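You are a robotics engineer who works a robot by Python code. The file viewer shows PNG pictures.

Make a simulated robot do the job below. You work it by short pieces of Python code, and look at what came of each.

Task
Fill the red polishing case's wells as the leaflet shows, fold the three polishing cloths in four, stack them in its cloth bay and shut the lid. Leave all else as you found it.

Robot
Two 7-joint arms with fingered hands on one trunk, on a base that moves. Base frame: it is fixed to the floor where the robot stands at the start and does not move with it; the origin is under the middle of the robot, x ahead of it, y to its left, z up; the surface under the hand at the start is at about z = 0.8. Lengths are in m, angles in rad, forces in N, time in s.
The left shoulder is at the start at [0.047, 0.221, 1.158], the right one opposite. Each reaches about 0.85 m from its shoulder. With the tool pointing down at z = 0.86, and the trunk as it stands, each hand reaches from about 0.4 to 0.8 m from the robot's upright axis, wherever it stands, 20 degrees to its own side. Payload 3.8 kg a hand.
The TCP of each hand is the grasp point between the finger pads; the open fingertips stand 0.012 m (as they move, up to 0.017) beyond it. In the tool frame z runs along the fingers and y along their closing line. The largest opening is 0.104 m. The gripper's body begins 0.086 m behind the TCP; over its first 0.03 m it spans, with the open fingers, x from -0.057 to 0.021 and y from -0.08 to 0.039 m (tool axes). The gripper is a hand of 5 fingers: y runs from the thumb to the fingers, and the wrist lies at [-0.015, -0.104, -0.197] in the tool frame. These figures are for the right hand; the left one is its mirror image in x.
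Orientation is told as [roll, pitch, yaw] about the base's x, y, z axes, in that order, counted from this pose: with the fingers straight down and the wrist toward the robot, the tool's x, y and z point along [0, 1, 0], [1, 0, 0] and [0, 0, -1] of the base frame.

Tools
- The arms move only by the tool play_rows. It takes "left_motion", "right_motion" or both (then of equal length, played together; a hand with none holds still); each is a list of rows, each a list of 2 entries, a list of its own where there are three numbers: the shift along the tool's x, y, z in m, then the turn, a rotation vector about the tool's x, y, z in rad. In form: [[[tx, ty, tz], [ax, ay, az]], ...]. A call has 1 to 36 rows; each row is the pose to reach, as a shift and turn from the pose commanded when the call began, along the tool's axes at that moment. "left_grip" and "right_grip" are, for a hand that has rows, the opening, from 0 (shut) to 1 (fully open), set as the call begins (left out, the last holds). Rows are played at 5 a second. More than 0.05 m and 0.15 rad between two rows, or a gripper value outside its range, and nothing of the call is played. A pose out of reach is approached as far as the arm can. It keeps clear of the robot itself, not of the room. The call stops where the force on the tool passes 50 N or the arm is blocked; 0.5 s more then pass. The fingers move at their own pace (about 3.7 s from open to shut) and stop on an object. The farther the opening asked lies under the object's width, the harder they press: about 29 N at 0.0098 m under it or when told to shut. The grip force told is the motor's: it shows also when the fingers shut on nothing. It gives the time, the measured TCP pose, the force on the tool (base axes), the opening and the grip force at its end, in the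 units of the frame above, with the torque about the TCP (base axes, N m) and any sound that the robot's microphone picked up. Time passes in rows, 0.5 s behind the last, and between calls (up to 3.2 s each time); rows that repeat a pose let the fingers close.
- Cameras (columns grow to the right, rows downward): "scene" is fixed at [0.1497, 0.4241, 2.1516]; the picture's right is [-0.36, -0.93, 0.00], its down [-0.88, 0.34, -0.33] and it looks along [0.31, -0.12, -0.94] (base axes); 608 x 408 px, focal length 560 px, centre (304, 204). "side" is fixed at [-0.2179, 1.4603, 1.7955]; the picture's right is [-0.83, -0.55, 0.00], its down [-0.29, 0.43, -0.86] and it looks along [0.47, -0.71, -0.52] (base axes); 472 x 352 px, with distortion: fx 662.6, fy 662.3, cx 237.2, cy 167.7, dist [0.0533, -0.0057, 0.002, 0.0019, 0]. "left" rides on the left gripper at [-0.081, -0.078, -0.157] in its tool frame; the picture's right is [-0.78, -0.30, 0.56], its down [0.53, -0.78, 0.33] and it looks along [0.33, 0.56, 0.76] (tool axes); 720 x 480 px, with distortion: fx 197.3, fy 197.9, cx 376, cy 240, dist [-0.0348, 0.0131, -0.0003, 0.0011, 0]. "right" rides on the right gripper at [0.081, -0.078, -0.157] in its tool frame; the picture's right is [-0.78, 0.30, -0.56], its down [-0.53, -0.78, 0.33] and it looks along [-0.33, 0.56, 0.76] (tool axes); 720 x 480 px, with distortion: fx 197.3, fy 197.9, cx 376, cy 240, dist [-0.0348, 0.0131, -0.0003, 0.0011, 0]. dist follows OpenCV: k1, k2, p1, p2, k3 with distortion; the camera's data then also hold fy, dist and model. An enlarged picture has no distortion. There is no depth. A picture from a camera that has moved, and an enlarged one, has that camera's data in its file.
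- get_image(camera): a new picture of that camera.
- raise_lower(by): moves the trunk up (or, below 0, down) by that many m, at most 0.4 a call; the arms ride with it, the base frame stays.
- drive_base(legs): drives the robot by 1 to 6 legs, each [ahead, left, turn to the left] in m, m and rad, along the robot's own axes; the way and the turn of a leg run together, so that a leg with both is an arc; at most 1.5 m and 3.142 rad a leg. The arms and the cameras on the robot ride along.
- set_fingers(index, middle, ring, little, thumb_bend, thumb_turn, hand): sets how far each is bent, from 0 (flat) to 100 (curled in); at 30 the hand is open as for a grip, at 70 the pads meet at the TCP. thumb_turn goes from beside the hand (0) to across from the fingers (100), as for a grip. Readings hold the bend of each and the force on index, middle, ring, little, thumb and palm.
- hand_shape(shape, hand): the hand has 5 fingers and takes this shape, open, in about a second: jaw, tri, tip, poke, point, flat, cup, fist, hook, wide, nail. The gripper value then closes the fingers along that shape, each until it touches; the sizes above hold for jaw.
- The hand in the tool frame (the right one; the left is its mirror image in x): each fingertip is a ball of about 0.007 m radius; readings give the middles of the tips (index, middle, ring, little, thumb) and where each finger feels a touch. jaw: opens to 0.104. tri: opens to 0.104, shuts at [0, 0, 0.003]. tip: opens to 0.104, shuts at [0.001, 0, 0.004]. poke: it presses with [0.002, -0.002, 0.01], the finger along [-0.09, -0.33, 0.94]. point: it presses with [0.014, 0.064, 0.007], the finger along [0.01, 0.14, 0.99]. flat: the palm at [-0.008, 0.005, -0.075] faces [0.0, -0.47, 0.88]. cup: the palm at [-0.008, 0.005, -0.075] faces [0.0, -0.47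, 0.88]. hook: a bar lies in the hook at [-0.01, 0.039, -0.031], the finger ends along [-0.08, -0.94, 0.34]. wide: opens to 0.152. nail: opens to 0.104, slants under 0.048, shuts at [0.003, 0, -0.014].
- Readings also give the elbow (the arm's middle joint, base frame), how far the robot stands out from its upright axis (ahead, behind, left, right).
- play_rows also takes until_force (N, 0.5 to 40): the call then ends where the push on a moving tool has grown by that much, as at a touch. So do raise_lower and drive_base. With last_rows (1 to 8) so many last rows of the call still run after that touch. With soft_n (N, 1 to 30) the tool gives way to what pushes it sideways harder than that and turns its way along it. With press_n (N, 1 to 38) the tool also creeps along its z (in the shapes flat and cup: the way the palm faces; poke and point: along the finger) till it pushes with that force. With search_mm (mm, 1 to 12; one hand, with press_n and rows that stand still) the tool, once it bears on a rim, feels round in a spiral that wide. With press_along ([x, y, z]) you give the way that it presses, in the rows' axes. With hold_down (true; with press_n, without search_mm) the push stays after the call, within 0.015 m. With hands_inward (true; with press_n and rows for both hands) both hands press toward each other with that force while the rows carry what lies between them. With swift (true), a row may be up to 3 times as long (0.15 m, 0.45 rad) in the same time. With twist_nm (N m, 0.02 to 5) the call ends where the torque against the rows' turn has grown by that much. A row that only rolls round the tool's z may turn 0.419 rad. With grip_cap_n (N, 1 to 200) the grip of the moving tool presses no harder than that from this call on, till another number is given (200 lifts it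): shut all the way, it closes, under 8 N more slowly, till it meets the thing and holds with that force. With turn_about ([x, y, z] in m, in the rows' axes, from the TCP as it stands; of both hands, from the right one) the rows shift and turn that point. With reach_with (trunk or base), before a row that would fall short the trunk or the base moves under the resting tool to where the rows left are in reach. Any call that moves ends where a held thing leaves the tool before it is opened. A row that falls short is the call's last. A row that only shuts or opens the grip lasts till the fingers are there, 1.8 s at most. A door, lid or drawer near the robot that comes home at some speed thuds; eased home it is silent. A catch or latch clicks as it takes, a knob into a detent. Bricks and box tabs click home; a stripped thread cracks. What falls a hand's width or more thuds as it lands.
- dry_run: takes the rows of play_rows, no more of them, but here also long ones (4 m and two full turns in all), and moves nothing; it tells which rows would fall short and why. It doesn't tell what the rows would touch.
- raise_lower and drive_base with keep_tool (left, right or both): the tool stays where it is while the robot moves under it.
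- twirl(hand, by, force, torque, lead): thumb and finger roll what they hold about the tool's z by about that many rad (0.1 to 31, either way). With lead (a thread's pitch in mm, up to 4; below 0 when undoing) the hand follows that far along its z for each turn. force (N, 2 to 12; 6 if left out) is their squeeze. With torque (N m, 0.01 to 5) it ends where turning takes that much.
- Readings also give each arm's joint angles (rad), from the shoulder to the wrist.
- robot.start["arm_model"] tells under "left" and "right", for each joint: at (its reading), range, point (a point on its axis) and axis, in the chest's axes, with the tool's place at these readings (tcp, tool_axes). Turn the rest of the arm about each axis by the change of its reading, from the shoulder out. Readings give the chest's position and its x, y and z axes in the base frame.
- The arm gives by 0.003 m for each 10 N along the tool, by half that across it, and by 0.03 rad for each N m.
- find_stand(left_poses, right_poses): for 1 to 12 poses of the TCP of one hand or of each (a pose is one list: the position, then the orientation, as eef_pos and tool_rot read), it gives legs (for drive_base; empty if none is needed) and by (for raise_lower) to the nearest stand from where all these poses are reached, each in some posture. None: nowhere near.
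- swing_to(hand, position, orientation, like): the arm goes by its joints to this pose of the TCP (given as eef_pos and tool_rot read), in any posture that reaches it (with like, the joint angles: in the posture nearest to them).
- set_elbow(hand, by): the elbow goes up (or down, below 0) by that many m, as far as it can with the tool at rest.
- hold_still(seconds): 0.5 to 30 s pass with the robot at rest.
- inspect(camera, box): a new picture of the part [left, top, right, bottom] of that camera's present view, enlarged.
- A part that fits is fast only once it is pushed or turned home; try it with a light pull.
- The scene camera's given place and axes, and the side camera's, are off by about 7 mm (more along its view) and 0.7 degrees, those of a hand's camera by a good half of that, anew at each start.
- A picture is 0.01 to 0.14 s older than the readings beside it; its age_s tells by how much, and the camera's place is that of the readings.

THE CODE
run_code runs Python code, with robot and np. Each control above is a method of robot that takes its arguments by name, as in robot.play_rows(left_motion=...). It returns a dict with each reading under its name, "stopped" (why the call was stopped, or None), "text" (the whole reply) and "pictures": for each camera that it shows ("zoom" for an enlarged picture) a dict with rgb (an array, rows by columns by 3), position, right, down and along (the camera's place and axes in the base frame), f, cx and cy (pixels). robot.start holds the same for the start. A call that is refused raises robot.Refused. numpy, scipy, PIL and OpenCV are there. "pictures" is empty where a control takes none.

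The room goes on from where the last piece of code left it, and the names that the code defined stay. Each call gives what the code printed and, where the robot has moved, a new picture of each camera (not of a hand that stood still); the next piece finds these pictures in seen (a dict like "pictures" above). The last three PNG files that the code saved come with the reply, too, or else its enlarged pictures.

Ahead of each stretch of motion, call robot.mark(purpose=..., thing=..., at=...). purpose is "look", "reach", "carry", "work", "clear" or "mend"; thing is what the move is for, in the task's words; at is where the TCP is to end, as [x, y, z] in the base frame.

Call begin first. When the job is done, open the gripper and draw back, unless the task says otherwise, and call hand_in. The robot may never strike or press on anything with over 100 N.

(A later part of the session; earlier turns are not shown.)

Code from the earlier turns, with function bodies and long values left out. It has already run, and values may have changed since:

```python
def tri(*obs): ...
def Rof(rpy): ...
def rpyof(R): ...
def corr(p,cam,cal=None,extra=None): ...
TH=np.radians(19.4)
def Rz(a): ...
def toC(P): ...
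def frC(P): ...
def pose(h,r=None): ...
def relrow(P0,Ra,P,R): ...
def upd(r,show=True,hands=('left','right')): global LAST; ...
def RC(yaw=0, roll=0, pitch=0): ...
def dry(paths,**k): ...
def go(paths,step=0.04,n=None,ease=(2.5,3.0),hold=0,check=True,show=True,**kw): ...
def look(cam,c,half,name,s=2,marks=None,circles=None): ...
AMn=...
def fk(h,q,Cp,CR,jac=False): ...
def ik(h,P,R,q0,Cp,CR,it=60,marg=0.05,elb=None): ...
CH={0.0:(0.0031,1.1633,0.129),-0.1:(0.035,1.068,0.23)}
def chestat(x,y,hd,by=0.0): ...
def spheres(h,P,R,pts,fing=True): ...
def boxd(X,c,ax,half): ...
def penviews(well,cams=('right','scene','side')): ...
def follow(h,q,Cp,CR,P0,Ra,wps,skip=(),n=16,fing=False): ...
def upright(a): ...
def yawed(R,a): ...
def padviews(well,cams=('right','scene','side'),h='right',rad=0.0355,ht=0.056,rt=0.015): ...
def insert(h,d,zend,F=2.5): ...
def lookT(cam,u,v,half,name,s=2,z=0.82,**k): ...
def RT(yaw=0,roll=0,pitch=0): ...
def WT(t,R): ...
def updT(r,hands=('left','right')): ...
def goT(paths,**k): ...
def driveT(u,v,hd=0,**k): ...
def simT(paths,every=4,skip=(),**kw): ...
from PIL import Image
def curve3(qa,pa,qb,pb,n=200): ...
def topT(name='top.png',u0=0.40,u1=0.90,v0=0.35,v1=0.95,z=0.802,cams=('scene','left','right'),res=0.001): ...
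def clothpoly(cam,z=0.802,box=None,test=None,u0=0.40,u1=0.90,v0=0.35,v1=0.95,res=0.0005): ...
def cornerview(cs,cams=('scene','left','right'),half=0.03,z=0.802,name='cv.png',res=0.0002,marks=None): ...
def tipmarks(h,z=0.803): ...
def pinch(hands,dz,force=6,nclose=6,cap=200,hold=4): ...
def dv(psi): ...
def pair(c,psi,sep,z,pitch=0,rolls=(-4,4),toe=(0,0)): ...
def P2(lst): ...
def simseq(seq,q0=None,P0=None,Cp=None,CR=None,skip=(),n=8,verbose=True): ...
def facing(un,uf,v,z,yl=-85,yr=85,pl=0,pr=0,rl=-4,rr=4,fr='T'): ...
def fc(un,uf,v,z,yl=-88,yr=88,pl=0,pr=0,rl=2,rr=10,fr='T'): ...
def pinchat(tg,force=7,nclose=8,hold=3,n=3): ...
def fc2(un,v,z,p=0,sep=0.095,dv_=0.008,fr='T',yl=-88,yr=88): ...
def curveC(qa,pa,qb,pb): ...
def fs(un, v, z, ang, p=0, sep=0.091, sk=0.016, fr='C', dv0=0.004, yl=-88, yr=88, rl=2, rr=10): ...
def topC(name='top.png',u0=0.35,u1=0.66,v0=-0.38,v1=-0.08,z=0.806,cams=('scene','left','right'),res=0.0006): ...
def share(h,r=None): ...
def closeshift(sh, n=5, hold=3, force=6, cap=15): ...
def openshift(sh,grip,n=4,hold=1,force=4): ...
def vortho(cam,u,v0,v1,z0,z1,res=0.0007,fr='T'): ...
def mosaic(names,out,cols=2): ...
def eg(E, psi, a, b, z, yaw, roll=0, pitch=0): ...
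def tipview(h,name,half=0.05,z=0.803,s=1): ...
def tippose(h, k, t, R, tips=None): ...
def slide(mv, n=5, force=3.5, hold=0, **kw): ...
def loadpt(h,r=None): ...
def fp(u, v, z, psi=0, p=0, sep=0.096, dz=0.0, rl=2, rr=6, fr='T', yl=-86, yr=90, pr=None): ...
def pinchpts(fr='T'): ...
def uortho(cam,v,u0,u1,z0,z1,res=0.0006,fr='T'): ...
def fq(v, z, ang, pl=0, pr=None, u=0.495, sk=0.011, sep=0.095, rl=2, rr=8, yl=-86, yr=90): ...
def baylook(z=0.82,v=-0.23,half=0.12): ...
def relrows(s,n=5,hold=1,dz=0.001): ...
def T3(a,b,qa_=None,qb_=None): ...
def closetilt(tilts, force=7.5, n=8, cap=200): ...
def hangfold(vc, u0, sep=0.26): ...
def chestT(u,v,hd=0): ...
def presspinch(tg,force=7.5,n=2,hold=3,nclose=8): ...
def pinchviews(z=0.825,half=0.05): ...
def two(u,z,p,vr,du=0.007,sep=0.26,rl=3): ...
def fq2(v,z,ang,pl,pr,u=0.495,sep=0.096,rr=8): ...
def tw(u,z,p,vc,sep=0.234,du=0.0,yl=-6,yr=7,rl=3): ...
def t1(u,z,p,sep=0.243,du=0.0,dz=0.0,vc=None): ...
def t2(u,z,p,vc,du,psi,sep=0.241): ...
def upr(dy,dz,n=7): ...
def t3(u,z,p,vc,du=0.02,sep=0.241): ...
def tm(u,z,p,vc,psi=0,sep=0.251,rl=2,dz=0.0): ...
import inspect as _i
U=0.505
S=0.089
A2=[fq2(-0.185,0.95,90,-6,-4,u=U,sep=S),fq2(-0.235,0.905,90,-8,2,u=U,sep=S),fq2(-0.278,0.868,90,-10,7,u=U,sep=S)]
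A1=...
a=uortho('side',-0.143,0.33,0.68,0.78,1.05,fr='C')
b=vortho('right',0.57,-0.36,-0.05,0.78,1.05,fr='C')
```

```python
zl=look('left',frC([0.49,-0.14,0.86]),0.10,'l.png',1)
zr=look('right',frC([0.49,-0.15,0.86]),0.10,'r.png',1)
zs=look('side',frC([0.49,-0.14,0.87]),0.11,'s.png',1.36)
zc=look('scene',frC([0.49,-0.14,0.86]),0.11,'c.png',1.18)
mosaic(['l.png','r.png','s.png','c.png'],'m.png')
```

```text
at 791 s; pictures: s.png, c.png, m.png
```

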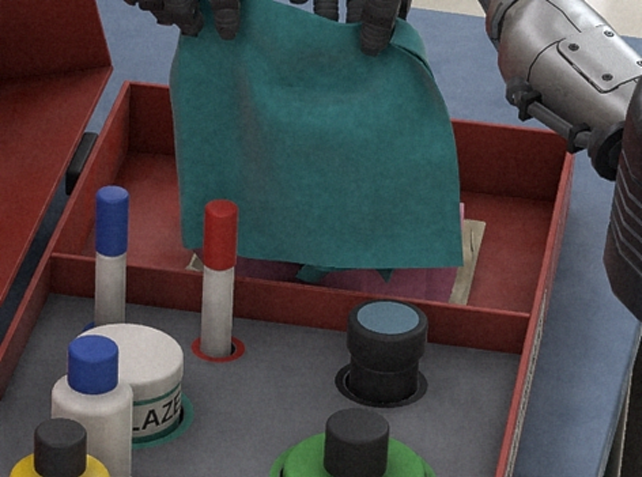

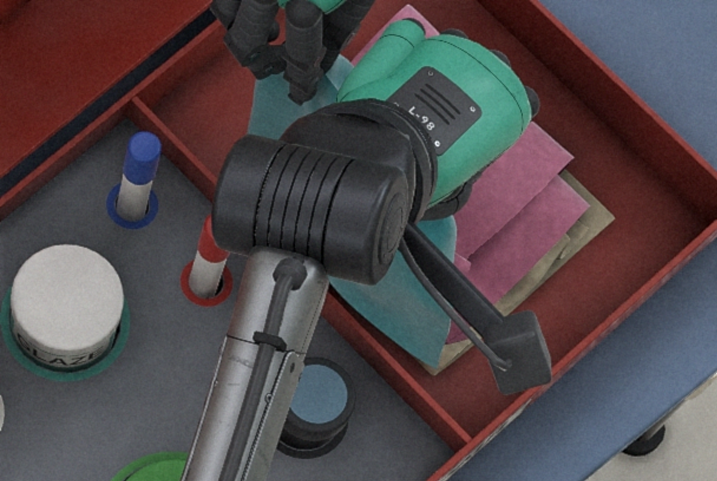

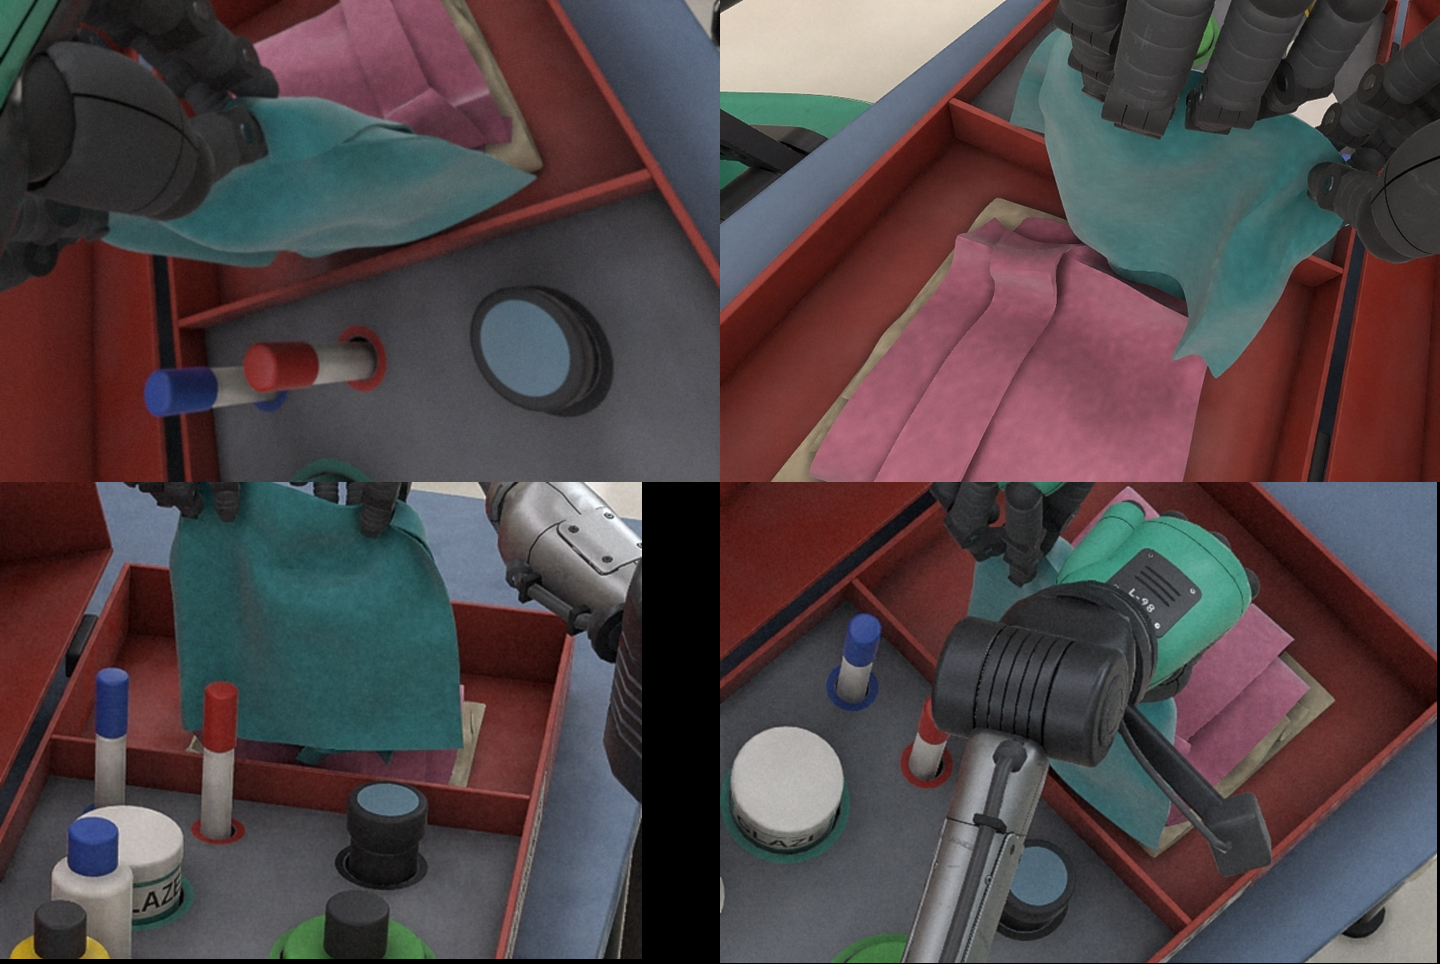

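```python
A2=[fq2(-0.18,0.980,90,-6,-7,u=U,sep=S),fq2(-0.22,0.950,90,-7,-3,u=U,sep=S),fq2(-0.257,0.908,90,-8,2,u=U,sep=S),fq2(-0.279,0.870,90,-10,7,u=U,sep=S)]
robot.mark(purpose='carry',thing='teal polishing cloth laid on the stack in the cloth bay',at=A2[-1][1][0].tolist())
r=go(P2(A2),step=0.012,hold=1)
print(pinchpts('C'))
baylook(0.85,-0.22,0.12)
topC('top.png',z=0.85)
```

```text
t=795.4 stopped=None
 left C[ 0.4587 -0.283   0.8737] rot[  2.   -9.7 -86.7] F[1.0, 0.7, 0.6] w=0.0000 ff=28.5 elbC[0.327 0.154 1.079] q[ 1.4   0.51 -1.53  1.74  1.55 -0.73 -0.4 ]
 right C[ 0.5511 -0.2736  0.873 ] rot[ 8.2  7.  91.1] F[-1.8, 0.0, -0.1] w=0.0000 ff=29.9 elbC[ 0.309 -0.508  1.035] q[ 1.17  0.45 -0.92  1.24  1.49 -1.56 -0.92]
  * left joints allow a turn about the tool's z of: [1.745, -3.142]
  * right joints allow a turn about the tool's z of: [1.92, -0.873]
  * stops so far: 1, the hardest at 65 N
[array([ 0.4596, -0.2786,  0.8699]), array([ 0.5498, -0.2789,  0.8708])]
at 798 s; pictures: scene, right, left, side, c.png, m.png, top.png
```

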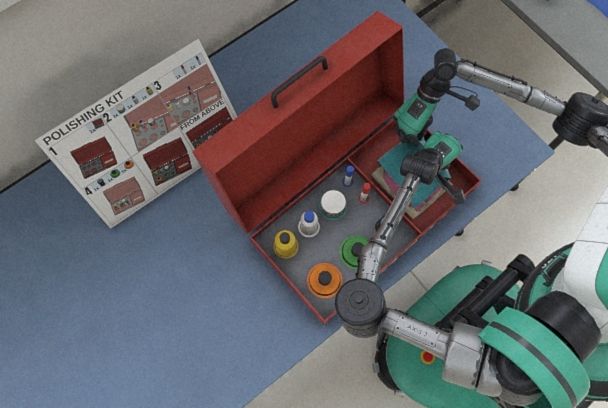

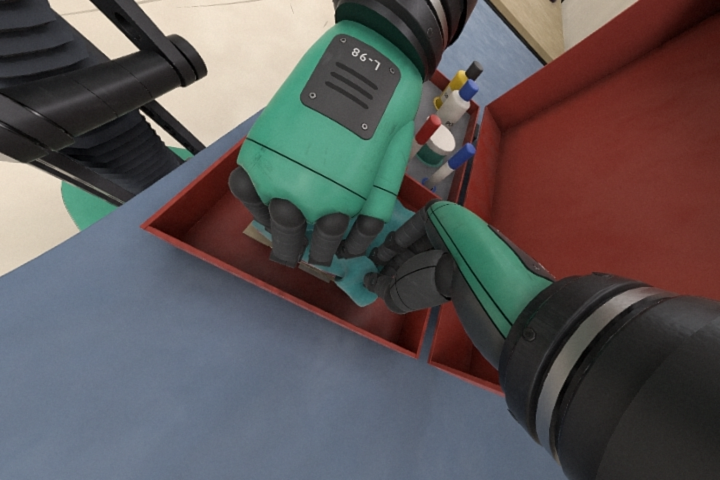

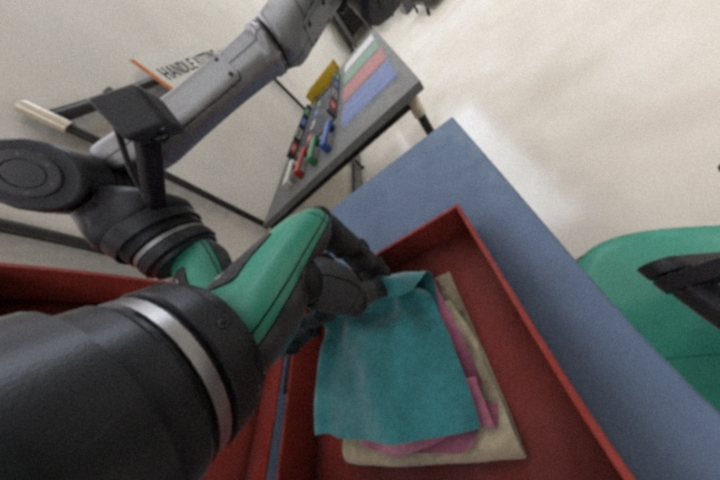

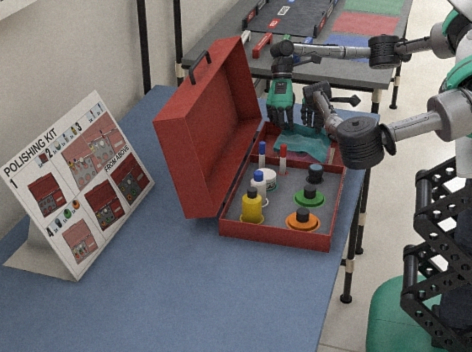

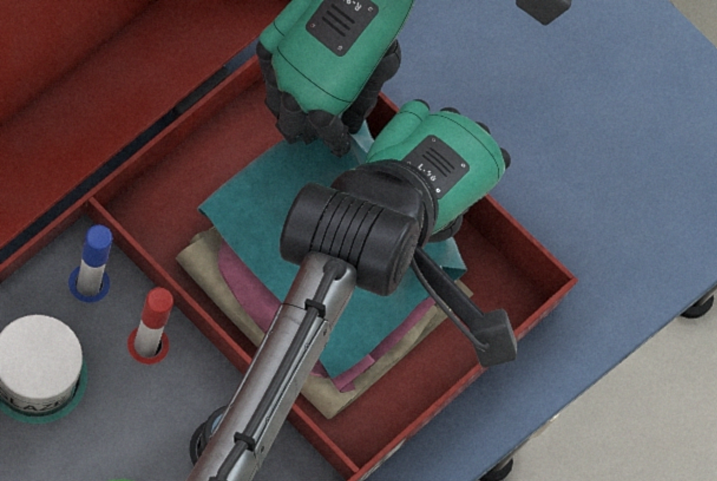

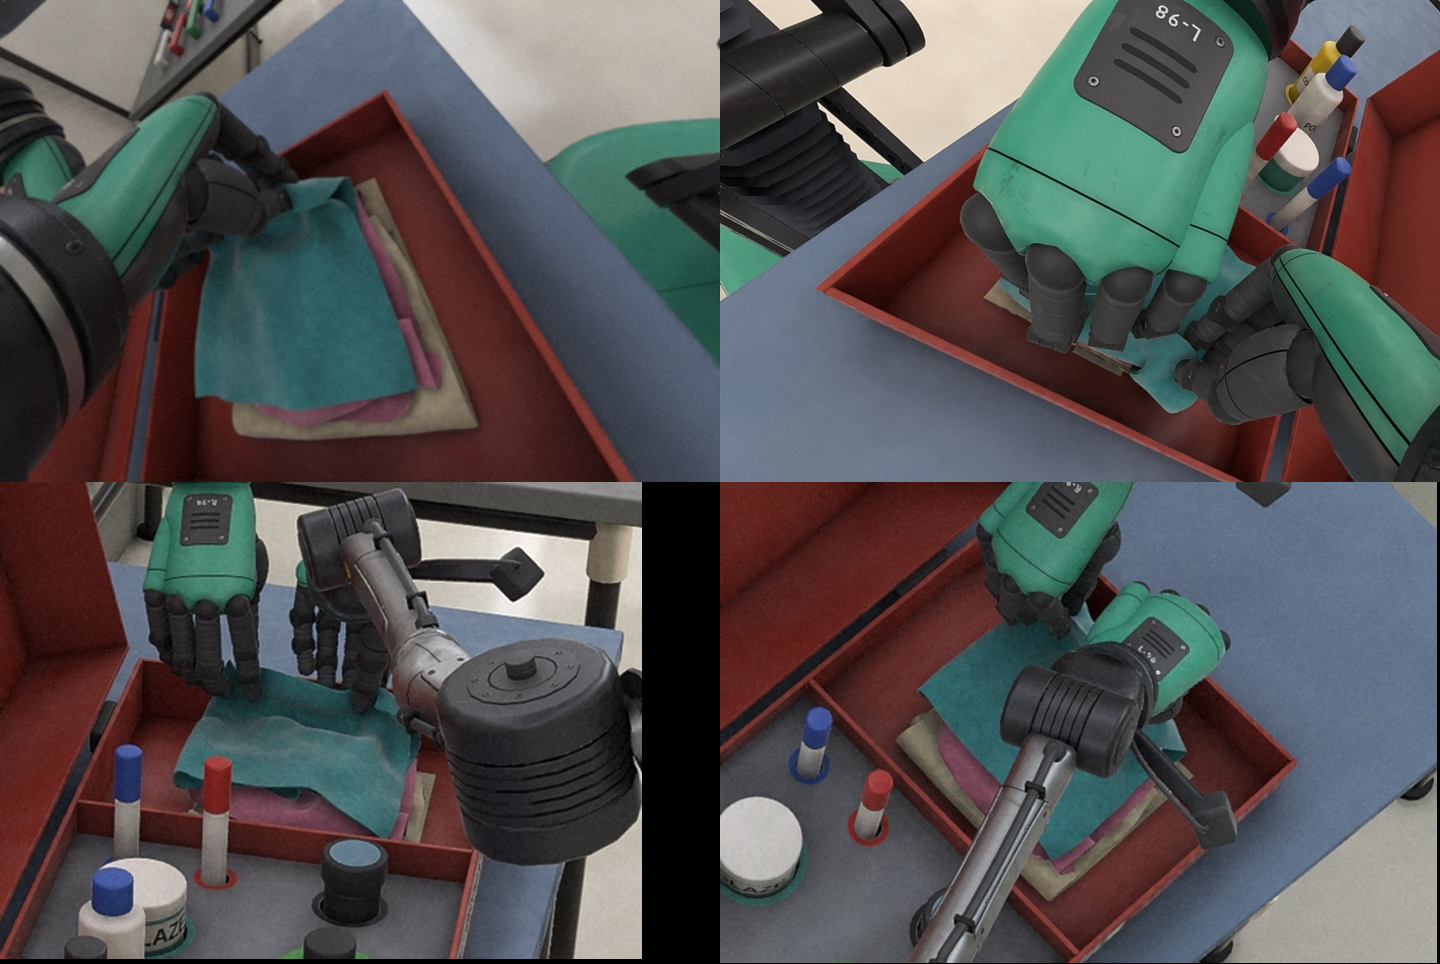

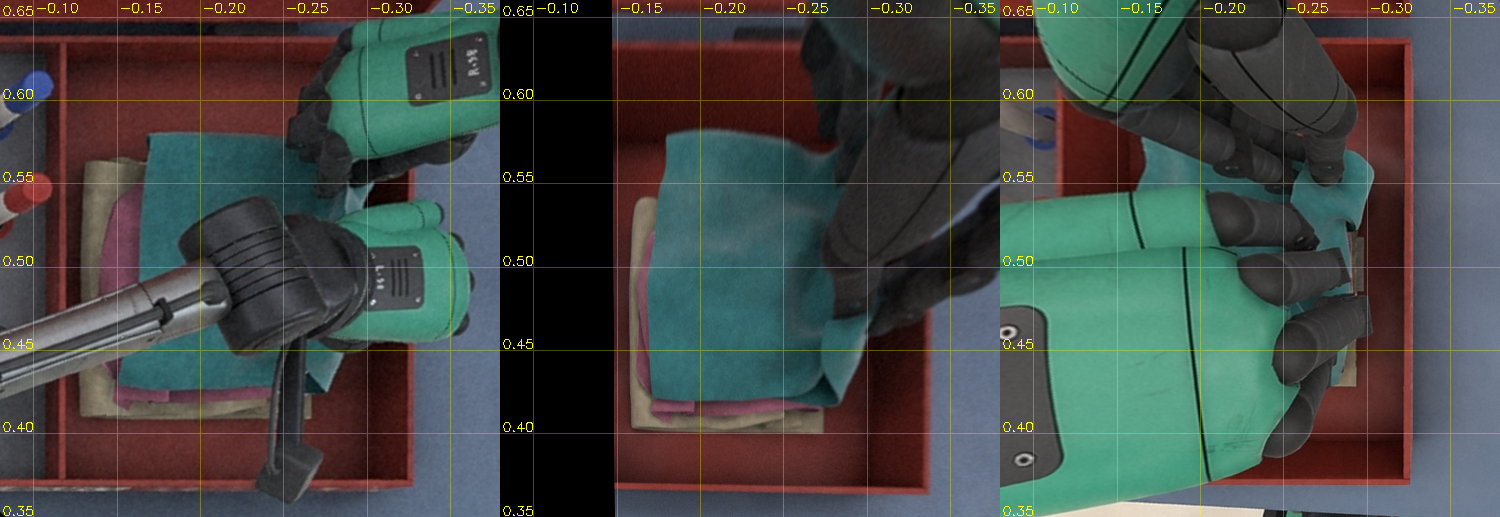

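```python
PL,RL=pose('left'); PR,RR_=pose('right')
dv_=frC([0,-0.025,0.003])
robot.mark(purpose='clear',thing='teal polishing cloth',at=(PR+dv_+[0,0,0.05]).tolist())
def rowsabs(h,ds):
    P,R=pose(h); return [relrow(P,R,P+d,R) for d in ds]
ds=[dv_*k for k in (0.15,0.35,0.55,0.75,0.9,1.0,1.0)]+[dv_+np.array([0,0,z]) for z in (0.004,0.012,0.024,0.038,0.05)]
r=upd(robot.play_rows(left_motion=rowsabs('left',ds),right_motion=rowsabs('right',ds),left_grip=0.38,right_grip=0.38))
baylook(0.85,-0.24,0.12)
topC('top.png',z=0.85)
```

```text
t=801.1 stopped=None
 left C[ 0.4587 -0.3076  0.927 ] rot[  2.   -9.6 -86.7] F[0.0, 0.0, 0.6] w=0.0397 ff=0.1 elbC[0.339 0.135 1.102] q[ 1.49  0.44 -1.48  1.73  1.57 -0.8  -0.31]
 right C[ 0.5516 -0.2986  0.9259] rot[ 8.2  7.  91.1] F[-0.7, 0.4, -0.1] w=0.0391 ff=0.0 elbC[ 0.311 -0.523  1.054] q[ 1.23  0.5  -0.87  1.28  1.54 -1.66 -0.89]
  * left joints allow a turn about the tool's z of: [1.745, -3.142]
  * right joints allow a turn about the tool's z of: [1.92, -0.873]
  * stops so far: 1, the hardest at 65 N
at 801 s; pictures: scene, right, left, side, c.png, m.png, top.png
```

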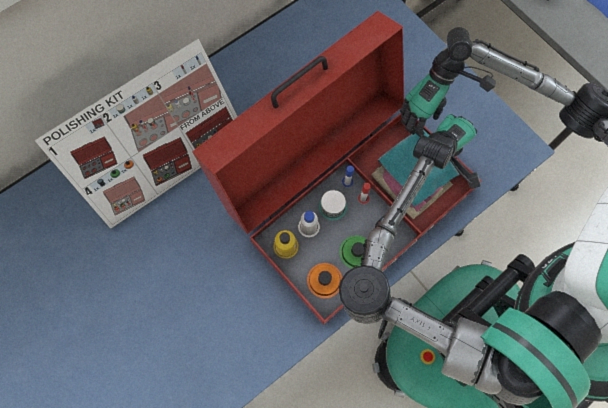

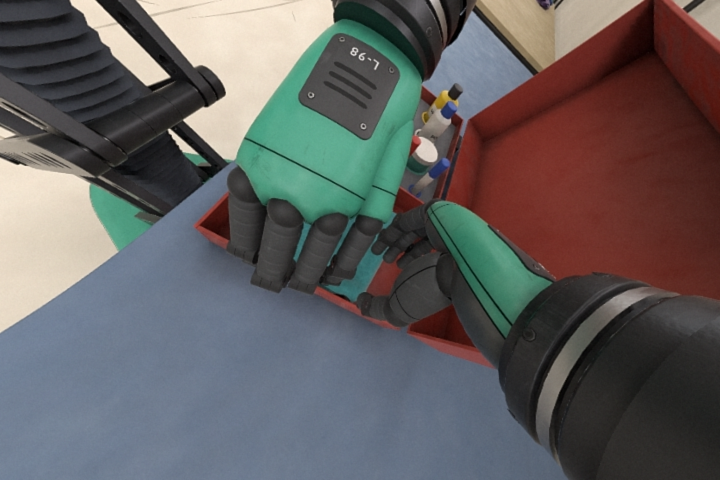

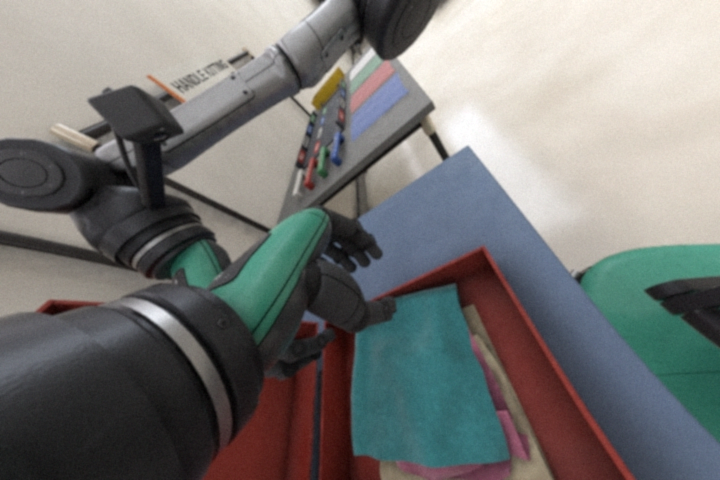

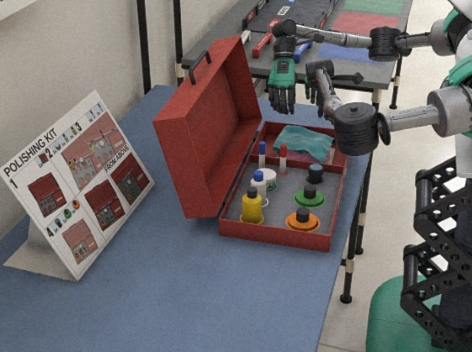

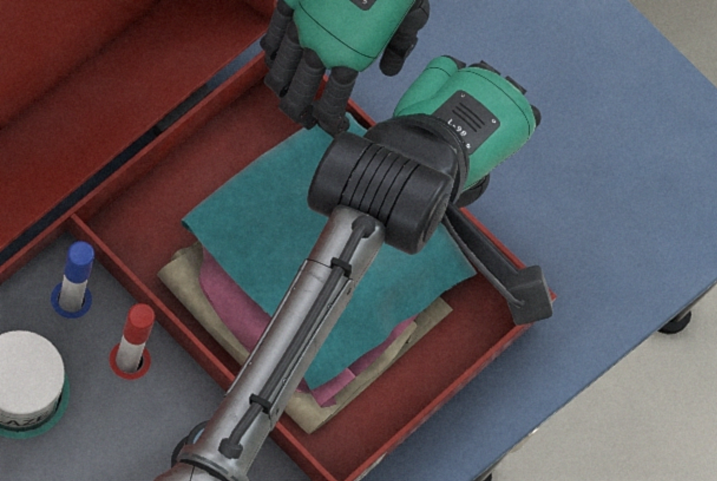

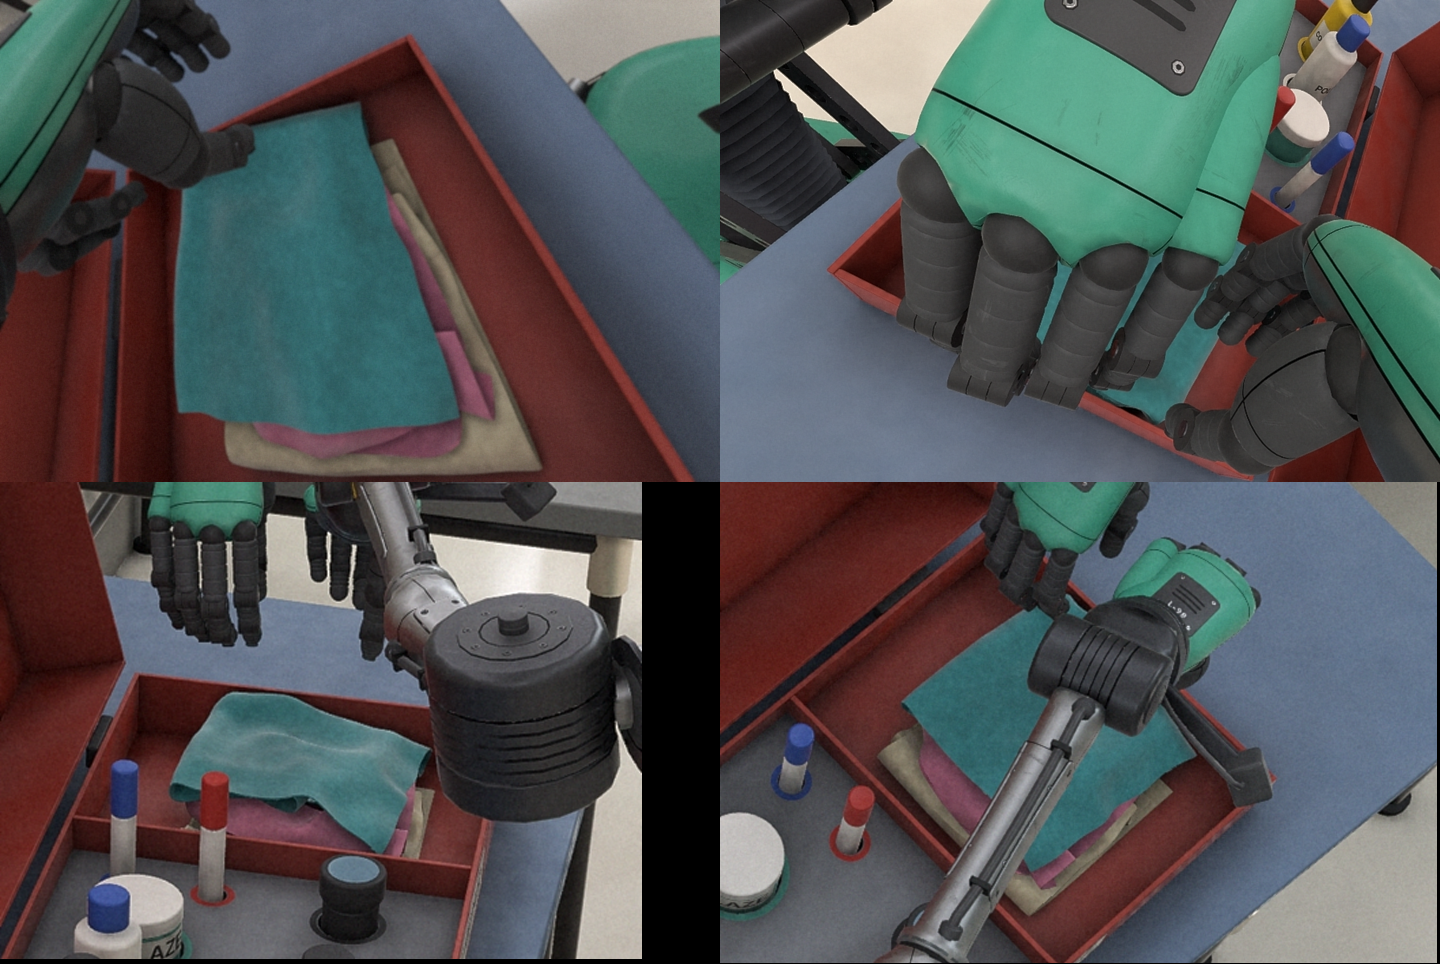

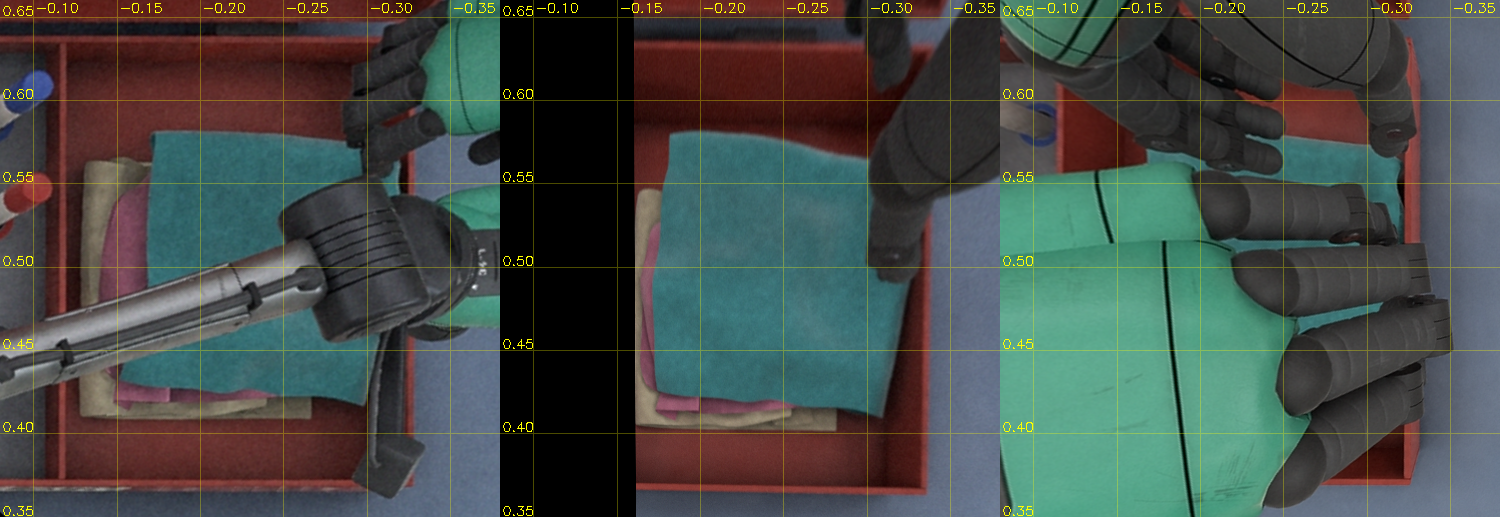

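```python
hs=look('side',frC([0.755,-0.064,1.11]),0.09,'s.png',1.6)
hc=look('scene',frC([0.755,-0.064,1.11]),0.09,'c.png',1.25)
mosaic(['s.png','c.png'],'m.png')
```

```text
at 801 s; pictures: s.png, c.png, m.png
```

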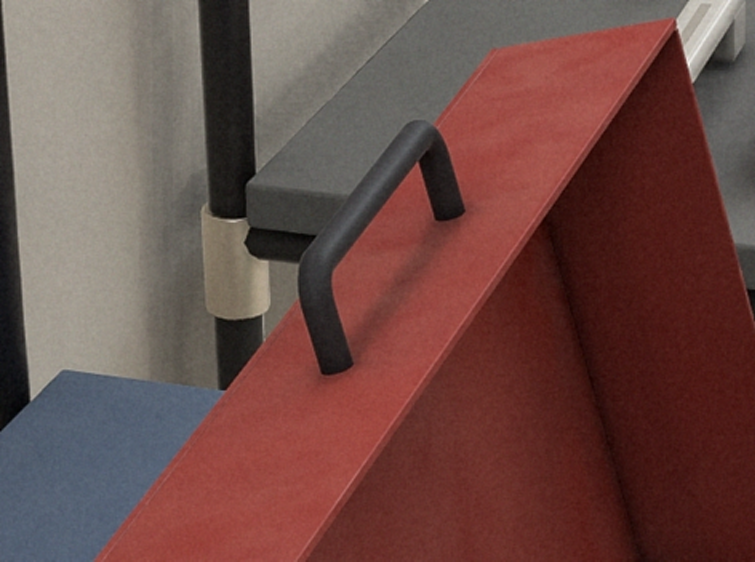

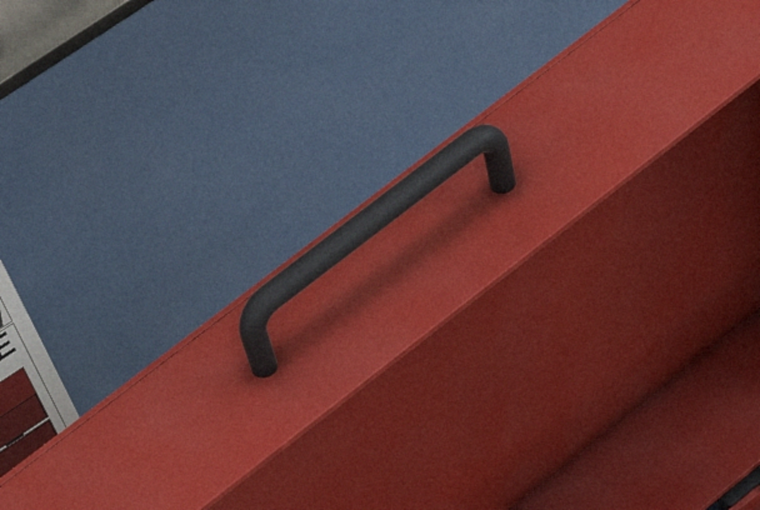

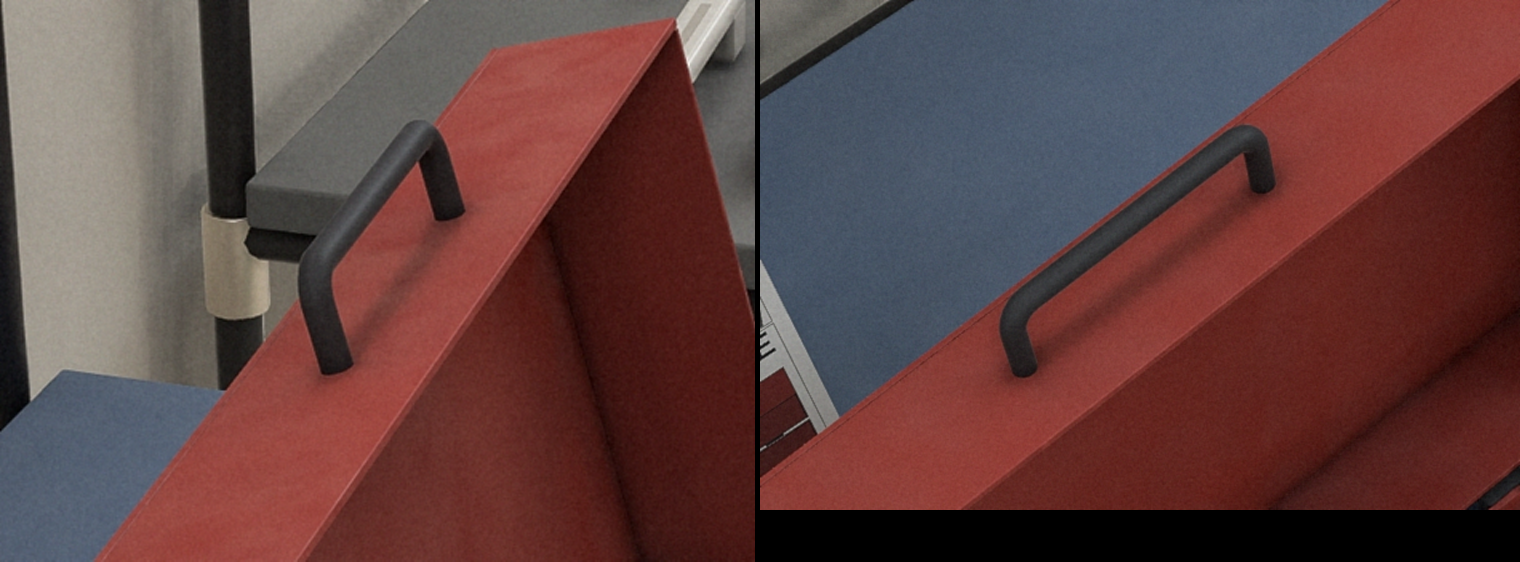

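```python
qs=corr(hs,'side'); qc=corr(hc,'scene')
def TC(a,b,qa=None,qb=None):
    X,e=tri((qa or qs,*a),(qb or qc,*b)); return np.round(toC(X),4),round(float(e[0]),4)
print('left post foot',TC((336,366),(263,367)))
print('right post foot',TC((450,211),(502,183)))
print('left corner (axis crossing)',TC((311,270),(251,313)))
print('right corner',TC((423,124),(494,133)))
# hinge knuckles, lid corners
h1=look('side',frC([0.65,-0.064,0.95]),0.30,'s.png',2.4)
h2=look('scene',frC([0.65,-0.064,0.95]),0.30,'c.png',2.0)
```

```text
left post foot (array([0.7521, 0.0071, 1.1076]), 0.0001)
right post foot (array([ 0.7516, -0.1331,  1.1084]), 0.0001)
left corner (axis crossing) (array([0.7601, 0.0052, 1.1417]), 0.0001)
right corner (array([ 0.7594, -0.1323,  1.1415]), 0.0013)
at 801 s; pictures: s.png, c.png
```

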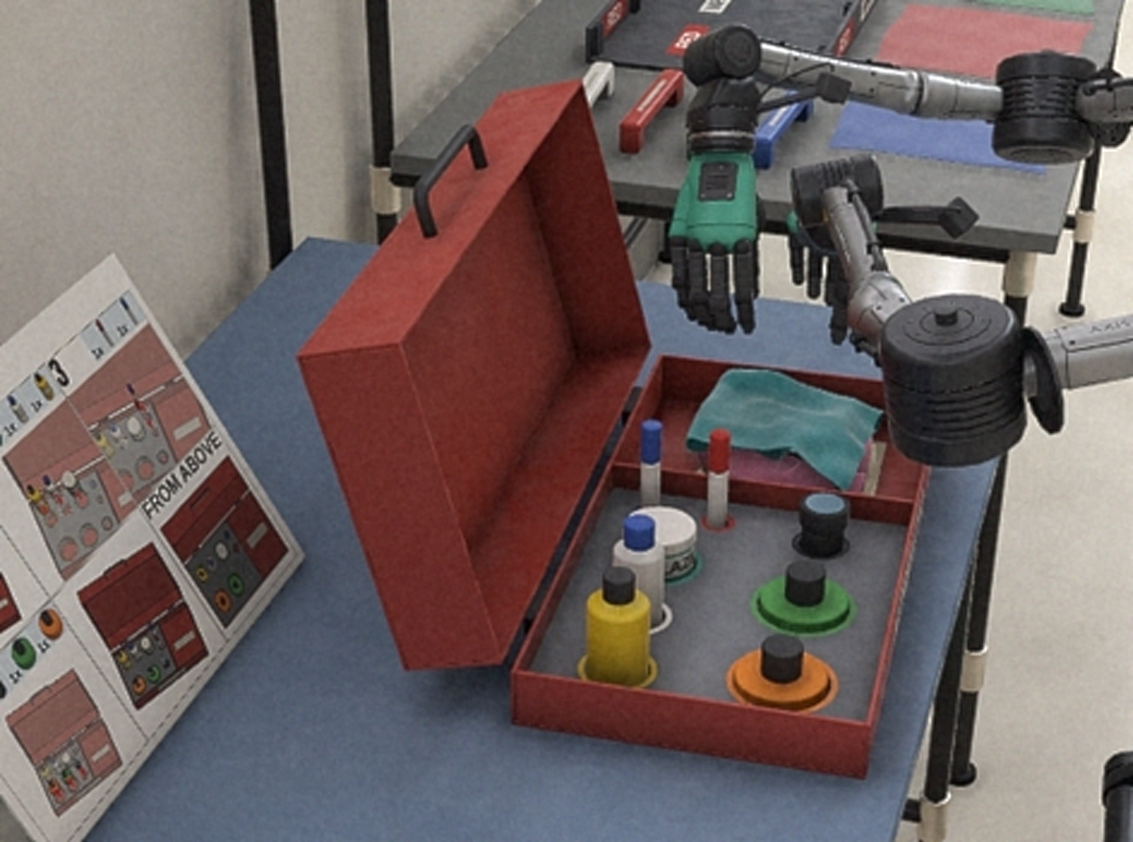

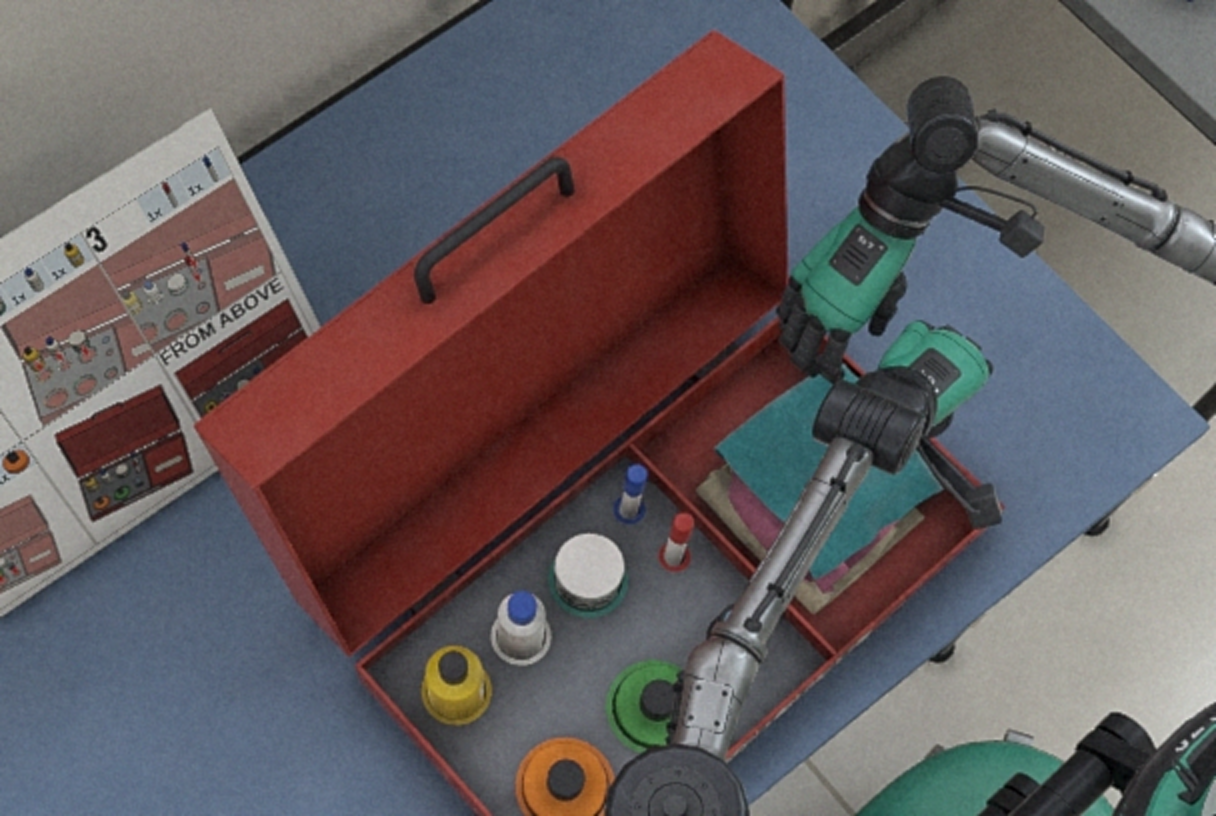

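```python
q1=corr(h1,'side'); q2=corr(h2,'scene')
pts={'lid L rim front':((402,345),(260,486)),'lid L top front':((299,358),(196,428)),'lid L rim rear':((499,663),(349,654)),'lid R rim front':((583,80),(783,76)),'lid R top front':((497,95),(714,31)),'case L rear':((512,673),(358,667)),'lid R rim rear':((650,345),(788,302))}
PP={}
for k,(a,b) in pts.items():
    PP[k],e=TC(a,b,q1,q2); print(k,PP[k],e)
a=PP['lid L rim front'][[0,2]]; b=PP['lid L rim rear'][[0,2]]
print('len',np.linalg.norm(a-b),'angle',np.degrees(np.arctan2((a-b)[1],-(a-b)[0])))
ang=np.arctan2((a-b)[1],-(a-b)[0])
def rot2(t): # opening by t : -u -> up
    return np.array([[np.cos(t),np.sin(t)],[-np.sin(t),np.cos(t)]])
c=PP['case L rear'][[0,2]]+[0,0.0005]
H=np.linalg.solve(np.eye(2)-rot2(ang),b-rot2(ang)@c); print('hinge',H)
bar=np.array([0.7598,1.1416]); print('r',np.linalg.norm(bar-H),'closed bar',H+rot2(-ang)@(bar-H))
```

```text
lid L rim front [0.7142 0.1965 1.1122] 0.0005
lid L top front [0.7891 0.2007 1.0946] 0.0001
lid L rim rear [0.6487 0.1989 0.8538] 0.0003
lid R rim front [ 0.7136 -0.3266  1.1161] 0.0004
lid R top front [ 0.7931 -0.3303  1.0927] 0.0015
case L rear [0.6375 0.1997 0.8468] 0.0007
lid R rim rear [ 0.6431 -0.3213  0.8603] 0.0031
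len 0.2665723353988557 angle 104.22390980277207
hinge [0.6456 0.8462]
r 0.3167028224218241 closed bar [0.3312 0.8843]
at 801 s; pictures: none, as the robot has not moved
```

```python
HG=np.array([0.645,0.848]); BAR=np.array([0.7598,1.1416]); OPEN=104.2
def barat(a,B=None): # a: opening in degrees
    B=BAR if B is None else B
    return HG+rot2(np.radians(a-OPEN))@(B-HG)
def arc(p0,p1,v=-0.064,n=12,yaw=0,roll=0,a0=OPEN,a1=0):
    out=[]
    for a in np.linspace(a0,a1,n):
        b=barat(a); p=p1+(p0-p1)*a/OPEN
        out.append((frC([b[0],v,b[1]]),RC(yaw,roll,p)))
    return out
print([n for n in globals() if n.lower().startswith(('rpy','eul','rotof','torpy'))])
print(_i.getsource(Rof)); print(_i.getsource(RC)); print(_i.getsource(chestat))
print(np.round(toC(RC(0,0,-60).T),2))
```

```text
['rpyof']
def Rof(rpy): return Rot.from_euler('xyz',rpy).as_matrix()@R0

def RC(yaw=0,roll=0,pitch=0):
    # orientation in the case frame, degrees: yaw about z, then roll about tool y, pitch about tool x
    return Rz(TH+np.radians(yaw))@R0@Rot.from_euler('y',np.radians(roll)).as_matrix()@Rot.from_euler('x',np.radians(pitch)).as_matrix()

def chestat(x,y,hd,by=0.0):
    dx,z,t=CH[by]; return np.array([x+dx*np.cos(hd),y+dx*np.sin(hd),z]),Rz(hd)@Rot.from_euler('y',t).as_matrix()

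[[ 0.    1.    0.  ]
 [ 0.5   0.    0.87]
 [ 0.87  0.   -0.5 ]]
at 801 s; pictures: none, as the robot has not moved
```

```python
def p6(P,R): return [*map(float,P),*map(float,rpyof(R))]
for p0,p1 in [(-16,-60),(-25,-55),(0,-70),(-25,-75)]:
    A=arc(p0,p1,n=8)
    for h in ('left','right'):
        r=robot.find_stand(**{h+'_poses':[p6(*x) for x in A]})
        print(p0,p1,h,{k:v for k,v in r.items() if k in('legs','by')}, r['text'][:200].replace('\n',' | '))
print(AMn['left']['lo'],AMn['left']['hi'])
print(np.linalg.norm(AMn['left']['p'][3]-AMn['left']['p'][1]),np.linalg.norm(AMn['left']['p'][5]-AMn['left']['p'][3]))
```

```text
-16 -60 left {'legs': [[0.0, -0.075, 0.0]], 'by': 0.2} legs: [[0.0, -0.075, 0.0]] | by: 0.2
-16 -60 right {'legs': [[0.0, -0.075, 0.0], [0.0, 0.0, 1.047]], 'by': 0.1} legs: [[0.0, -0.075, 0.0], [0.0, 0.0, 1.047]] | by: 0.1
-25 -55 left {'legs': [[0.0, -0.075, 0.0]], 'by': 0.2} legs: [[0.0, -0.075, 0.0]] | by: 0.2
-25 -55 right {'legs': [[0.0, 0.0, 0.524]], 'by': 0.1} legs: [[0.0, 0.0, 0.524]] | by: 0.1
0 -70 left {'legs': [[0.0, -0.15, 0.0], [0.0, 0.0, -0.262]], 'by': 0.2} legs: [[0.0, -0.15, 0.0], [0.0, 0.0, -0.262]] | by: 0.2
0 -70 right {'legs': [[0.0, 0.0, 0.524]], 'by': 0.0} legs: [[0.0, 0.0, 0.524]] | by: 0.0
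-25 -75 left {'legs': [[0.075, -0.075, 0.0]], 'by': 0.2} legs: [[0.075, -0.075, 0.0]] | by: 0.2
-25 -75 right {'legs': [[0.0, 0.0, 0.524]], 'by': 0.0} legs: [[0.0, 0.0, 0.524]] | by: 0.0
[-1.1519 -0.4014 -2.5656  0.0349 -2.8623 -2.0071 -3.002 ] [2.9671 2.5656 2.5656 2.5133 2.8623 2.0071 3.002 ]
0.29353831095787136 0.3293406443183106
at 801 s; pictures: scene, side
```

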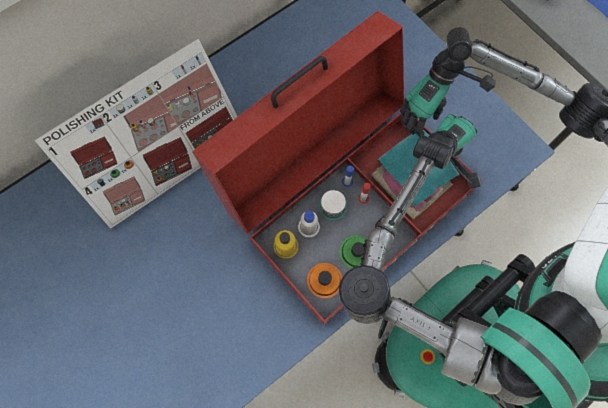

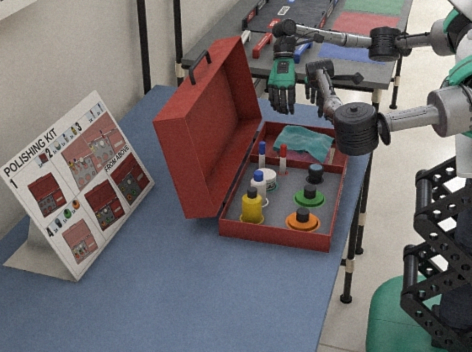

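```python
print(CH)
import itertools,time
def trunkd(X,bu,bv,hd):
    # X in C frame; rough trunk model
    Y=(X-[bu,bv,0])@Rz(hd)
    d1=boxd(Y,np.array([0.0,0,0.6]),np.eye(3),np.array([0.16,0.13,0.36]))
    d2=boxd(Y,np.array([0.01,0,1.12]),np.eye(3),np.array([0.13,0.15,0.18]))
    return np.minimum(d1,d2)
def evalarc(h,bu,bv,hd,by,A,q0):
    b=frC([bu,bv,0]); Cp,CR=chestat(b[0],b[1],TH+np.radians(hd),by); q=np.array(q0); m=AMn[h]; em=0; mm=9; md=9; qs=[]
    for i,(P,R) in enumerate(A):
        q,e=ik(h,P,R,q,Cp,CR,80 if i==0 else 30,marg=0.02); em=max(em,e)
        if em>0.003: return None
        mm=min(mm,np.minimum(q-m['lo'],m['hi']-q).min()); p,r_,pts=fk(h,q,Cp,CR); S_,nm=spheres(h,p,r_,pts)
        k=np.array([n not in('upper',) for n in nm]); md=min(md,(trunkd(toC(S_[k,:3]),bu,bv,np.radians(hd))-S_[k,3]).min()); qs.append(q)
    return mm,md,np.array(qs)
res=[]; t0=time.time()
for h,q0,vs,hds,vh in [('left',[1.2,0.3,-0.5,0.9,0.5,-0.3,0.0],[-0.179,-0.23,-0.28,-0.33],[0,-15],-0.05),('right',[1.2,0.3,-0.5,0.9,0.5,-0.3,0.0],[-0.179,-0.05,0.1],[0,20,35],-0.08)]:
    for bu,bv,hd,(p0,p1) in itertools.product([0.0225,-0.03,-0.08],vs,hds,[(-20,-55),(-25,-75),(-10,-55)]):
        o=evalarc(h,bu,bv,hd,0.0,arc(p0,p1,v=vh,n=10),q0)
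        if o: res.append((min(o[0]/4,o[1]),h,bu,bv,hd,p0,p1,round(o[0],2),round(o[1],3),np.round(o[2][0],2),np.round(o[2][-1],2)))
res.sort(key=lambda x:-x[0])
for x in res[:20]: print(*x[1:])
print(len(res),time.time()-t0)
```

```text
{0.0: (0.0031, 1.1633, 0.129), -0.1: (0.047, 1.0556, 0.2675)}
right -0.08 -0.179 35 -10 -55 0.05 -0.024 [ 1.68  0.25 -0.18  0.55 -0.14 -1.34  0.42] [ 0.26  0.54 -1.15  2.17 -1.31 -1.84  1.42]
right -0.08 -0.179 35 -20 -55 0.07 -0.031 [ 1.44  0.25 -0.12  0.92 -0.23 -1.33  0.43] [ 0.15  0.49 -1.06  2.17 -1.38 -1.75  1.4 ]
right -0.08 -0.179 35 -25 -75 0.09 -0.033 [ 1.35  0.24 -0.09  1.04 -0.29 -1.29  0.44] [ 0.08  0.45 -1.02  1.93 -1.77 -1.69  1.58]
right -0.08 -0.179 20 -25 -75 0.16 -0.039 [ 1.79 -0.1  -0.2   0.19 -0.34 -0.9   0.61] [ 0.22  0.32 -1.16  1.81 -1.75 -1.53  1.61]
right -0.03 -0.179 35 -25 -75 0.04 -0.054 [ 1.21  0.23 -0.08  1.34 -0.3  -1.45  0.42] [ 0.16  0.45 -1.24  1.94 -1.78 -1.87  1.51]
right -0.03 -0.179 20 -20 -55 0.18 -0.057 [ 1.51 -0.06 -0.22  0.8  -0.26 -1.29  0.5 ] [ 0.33  0.34 -1.37  2.07 -1.37 -1.76  1.37]
right -0.03 -0.179 20 -25 -75 0.21 -0.061 [ 1.42 -0.07 -0.21  0.94 -0.33 -1.26  0.5 ] [ 0.26  0.33 -1.34  1.83 -1.75 -1.7   1.55]
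right -0.03 -0.05 0 -25 -75 0.04 -0.07 [ 1.57 -0.2  -0.32  0.64 -0.08 -1.04  0.41] [ 0.03  0.54 -1.17  2.02 -1.89 -1.28  1.79]
right 0.0225 -0.179 20 -25 -75 0.11 -0.1 [ 1.26 -0.07 -0.24  1.26 -0.35 -1.44  0.48] [ 0.35  0.3  -1.56  1.84 -1.75 -1.89  1.47]
right 0.0225 -0.179 20 -20 -55 0.02 -0.1 [ 1.34 -0.06 -0.25  1.17 -0.28 -1.5   0.48] [ 0.41  0.3  -1.57  2.07 -1.4  -1.96  1.35]
right 0.0225 -0.179 20 -10 -55 0.02 -0.1 [ 1.5  -0.05 -0.25  0.93 -0.15 -1.57  0.48] [ 0.35  0.3  -1.53  2.06 -1.44 -1.91  1.34]
right 0.0225 -0.179 0 -25 -75 0.02 -0.101 [ 1.62 -0.38 -0.54  0.57 -0.09 -1.12  0.69] [ 0.66  0.11 -1.91  1.74 -1.48 -1.91  1.55]
12 4.545307159423828
at 801 s; pictures: none, as the robot has not moved
```

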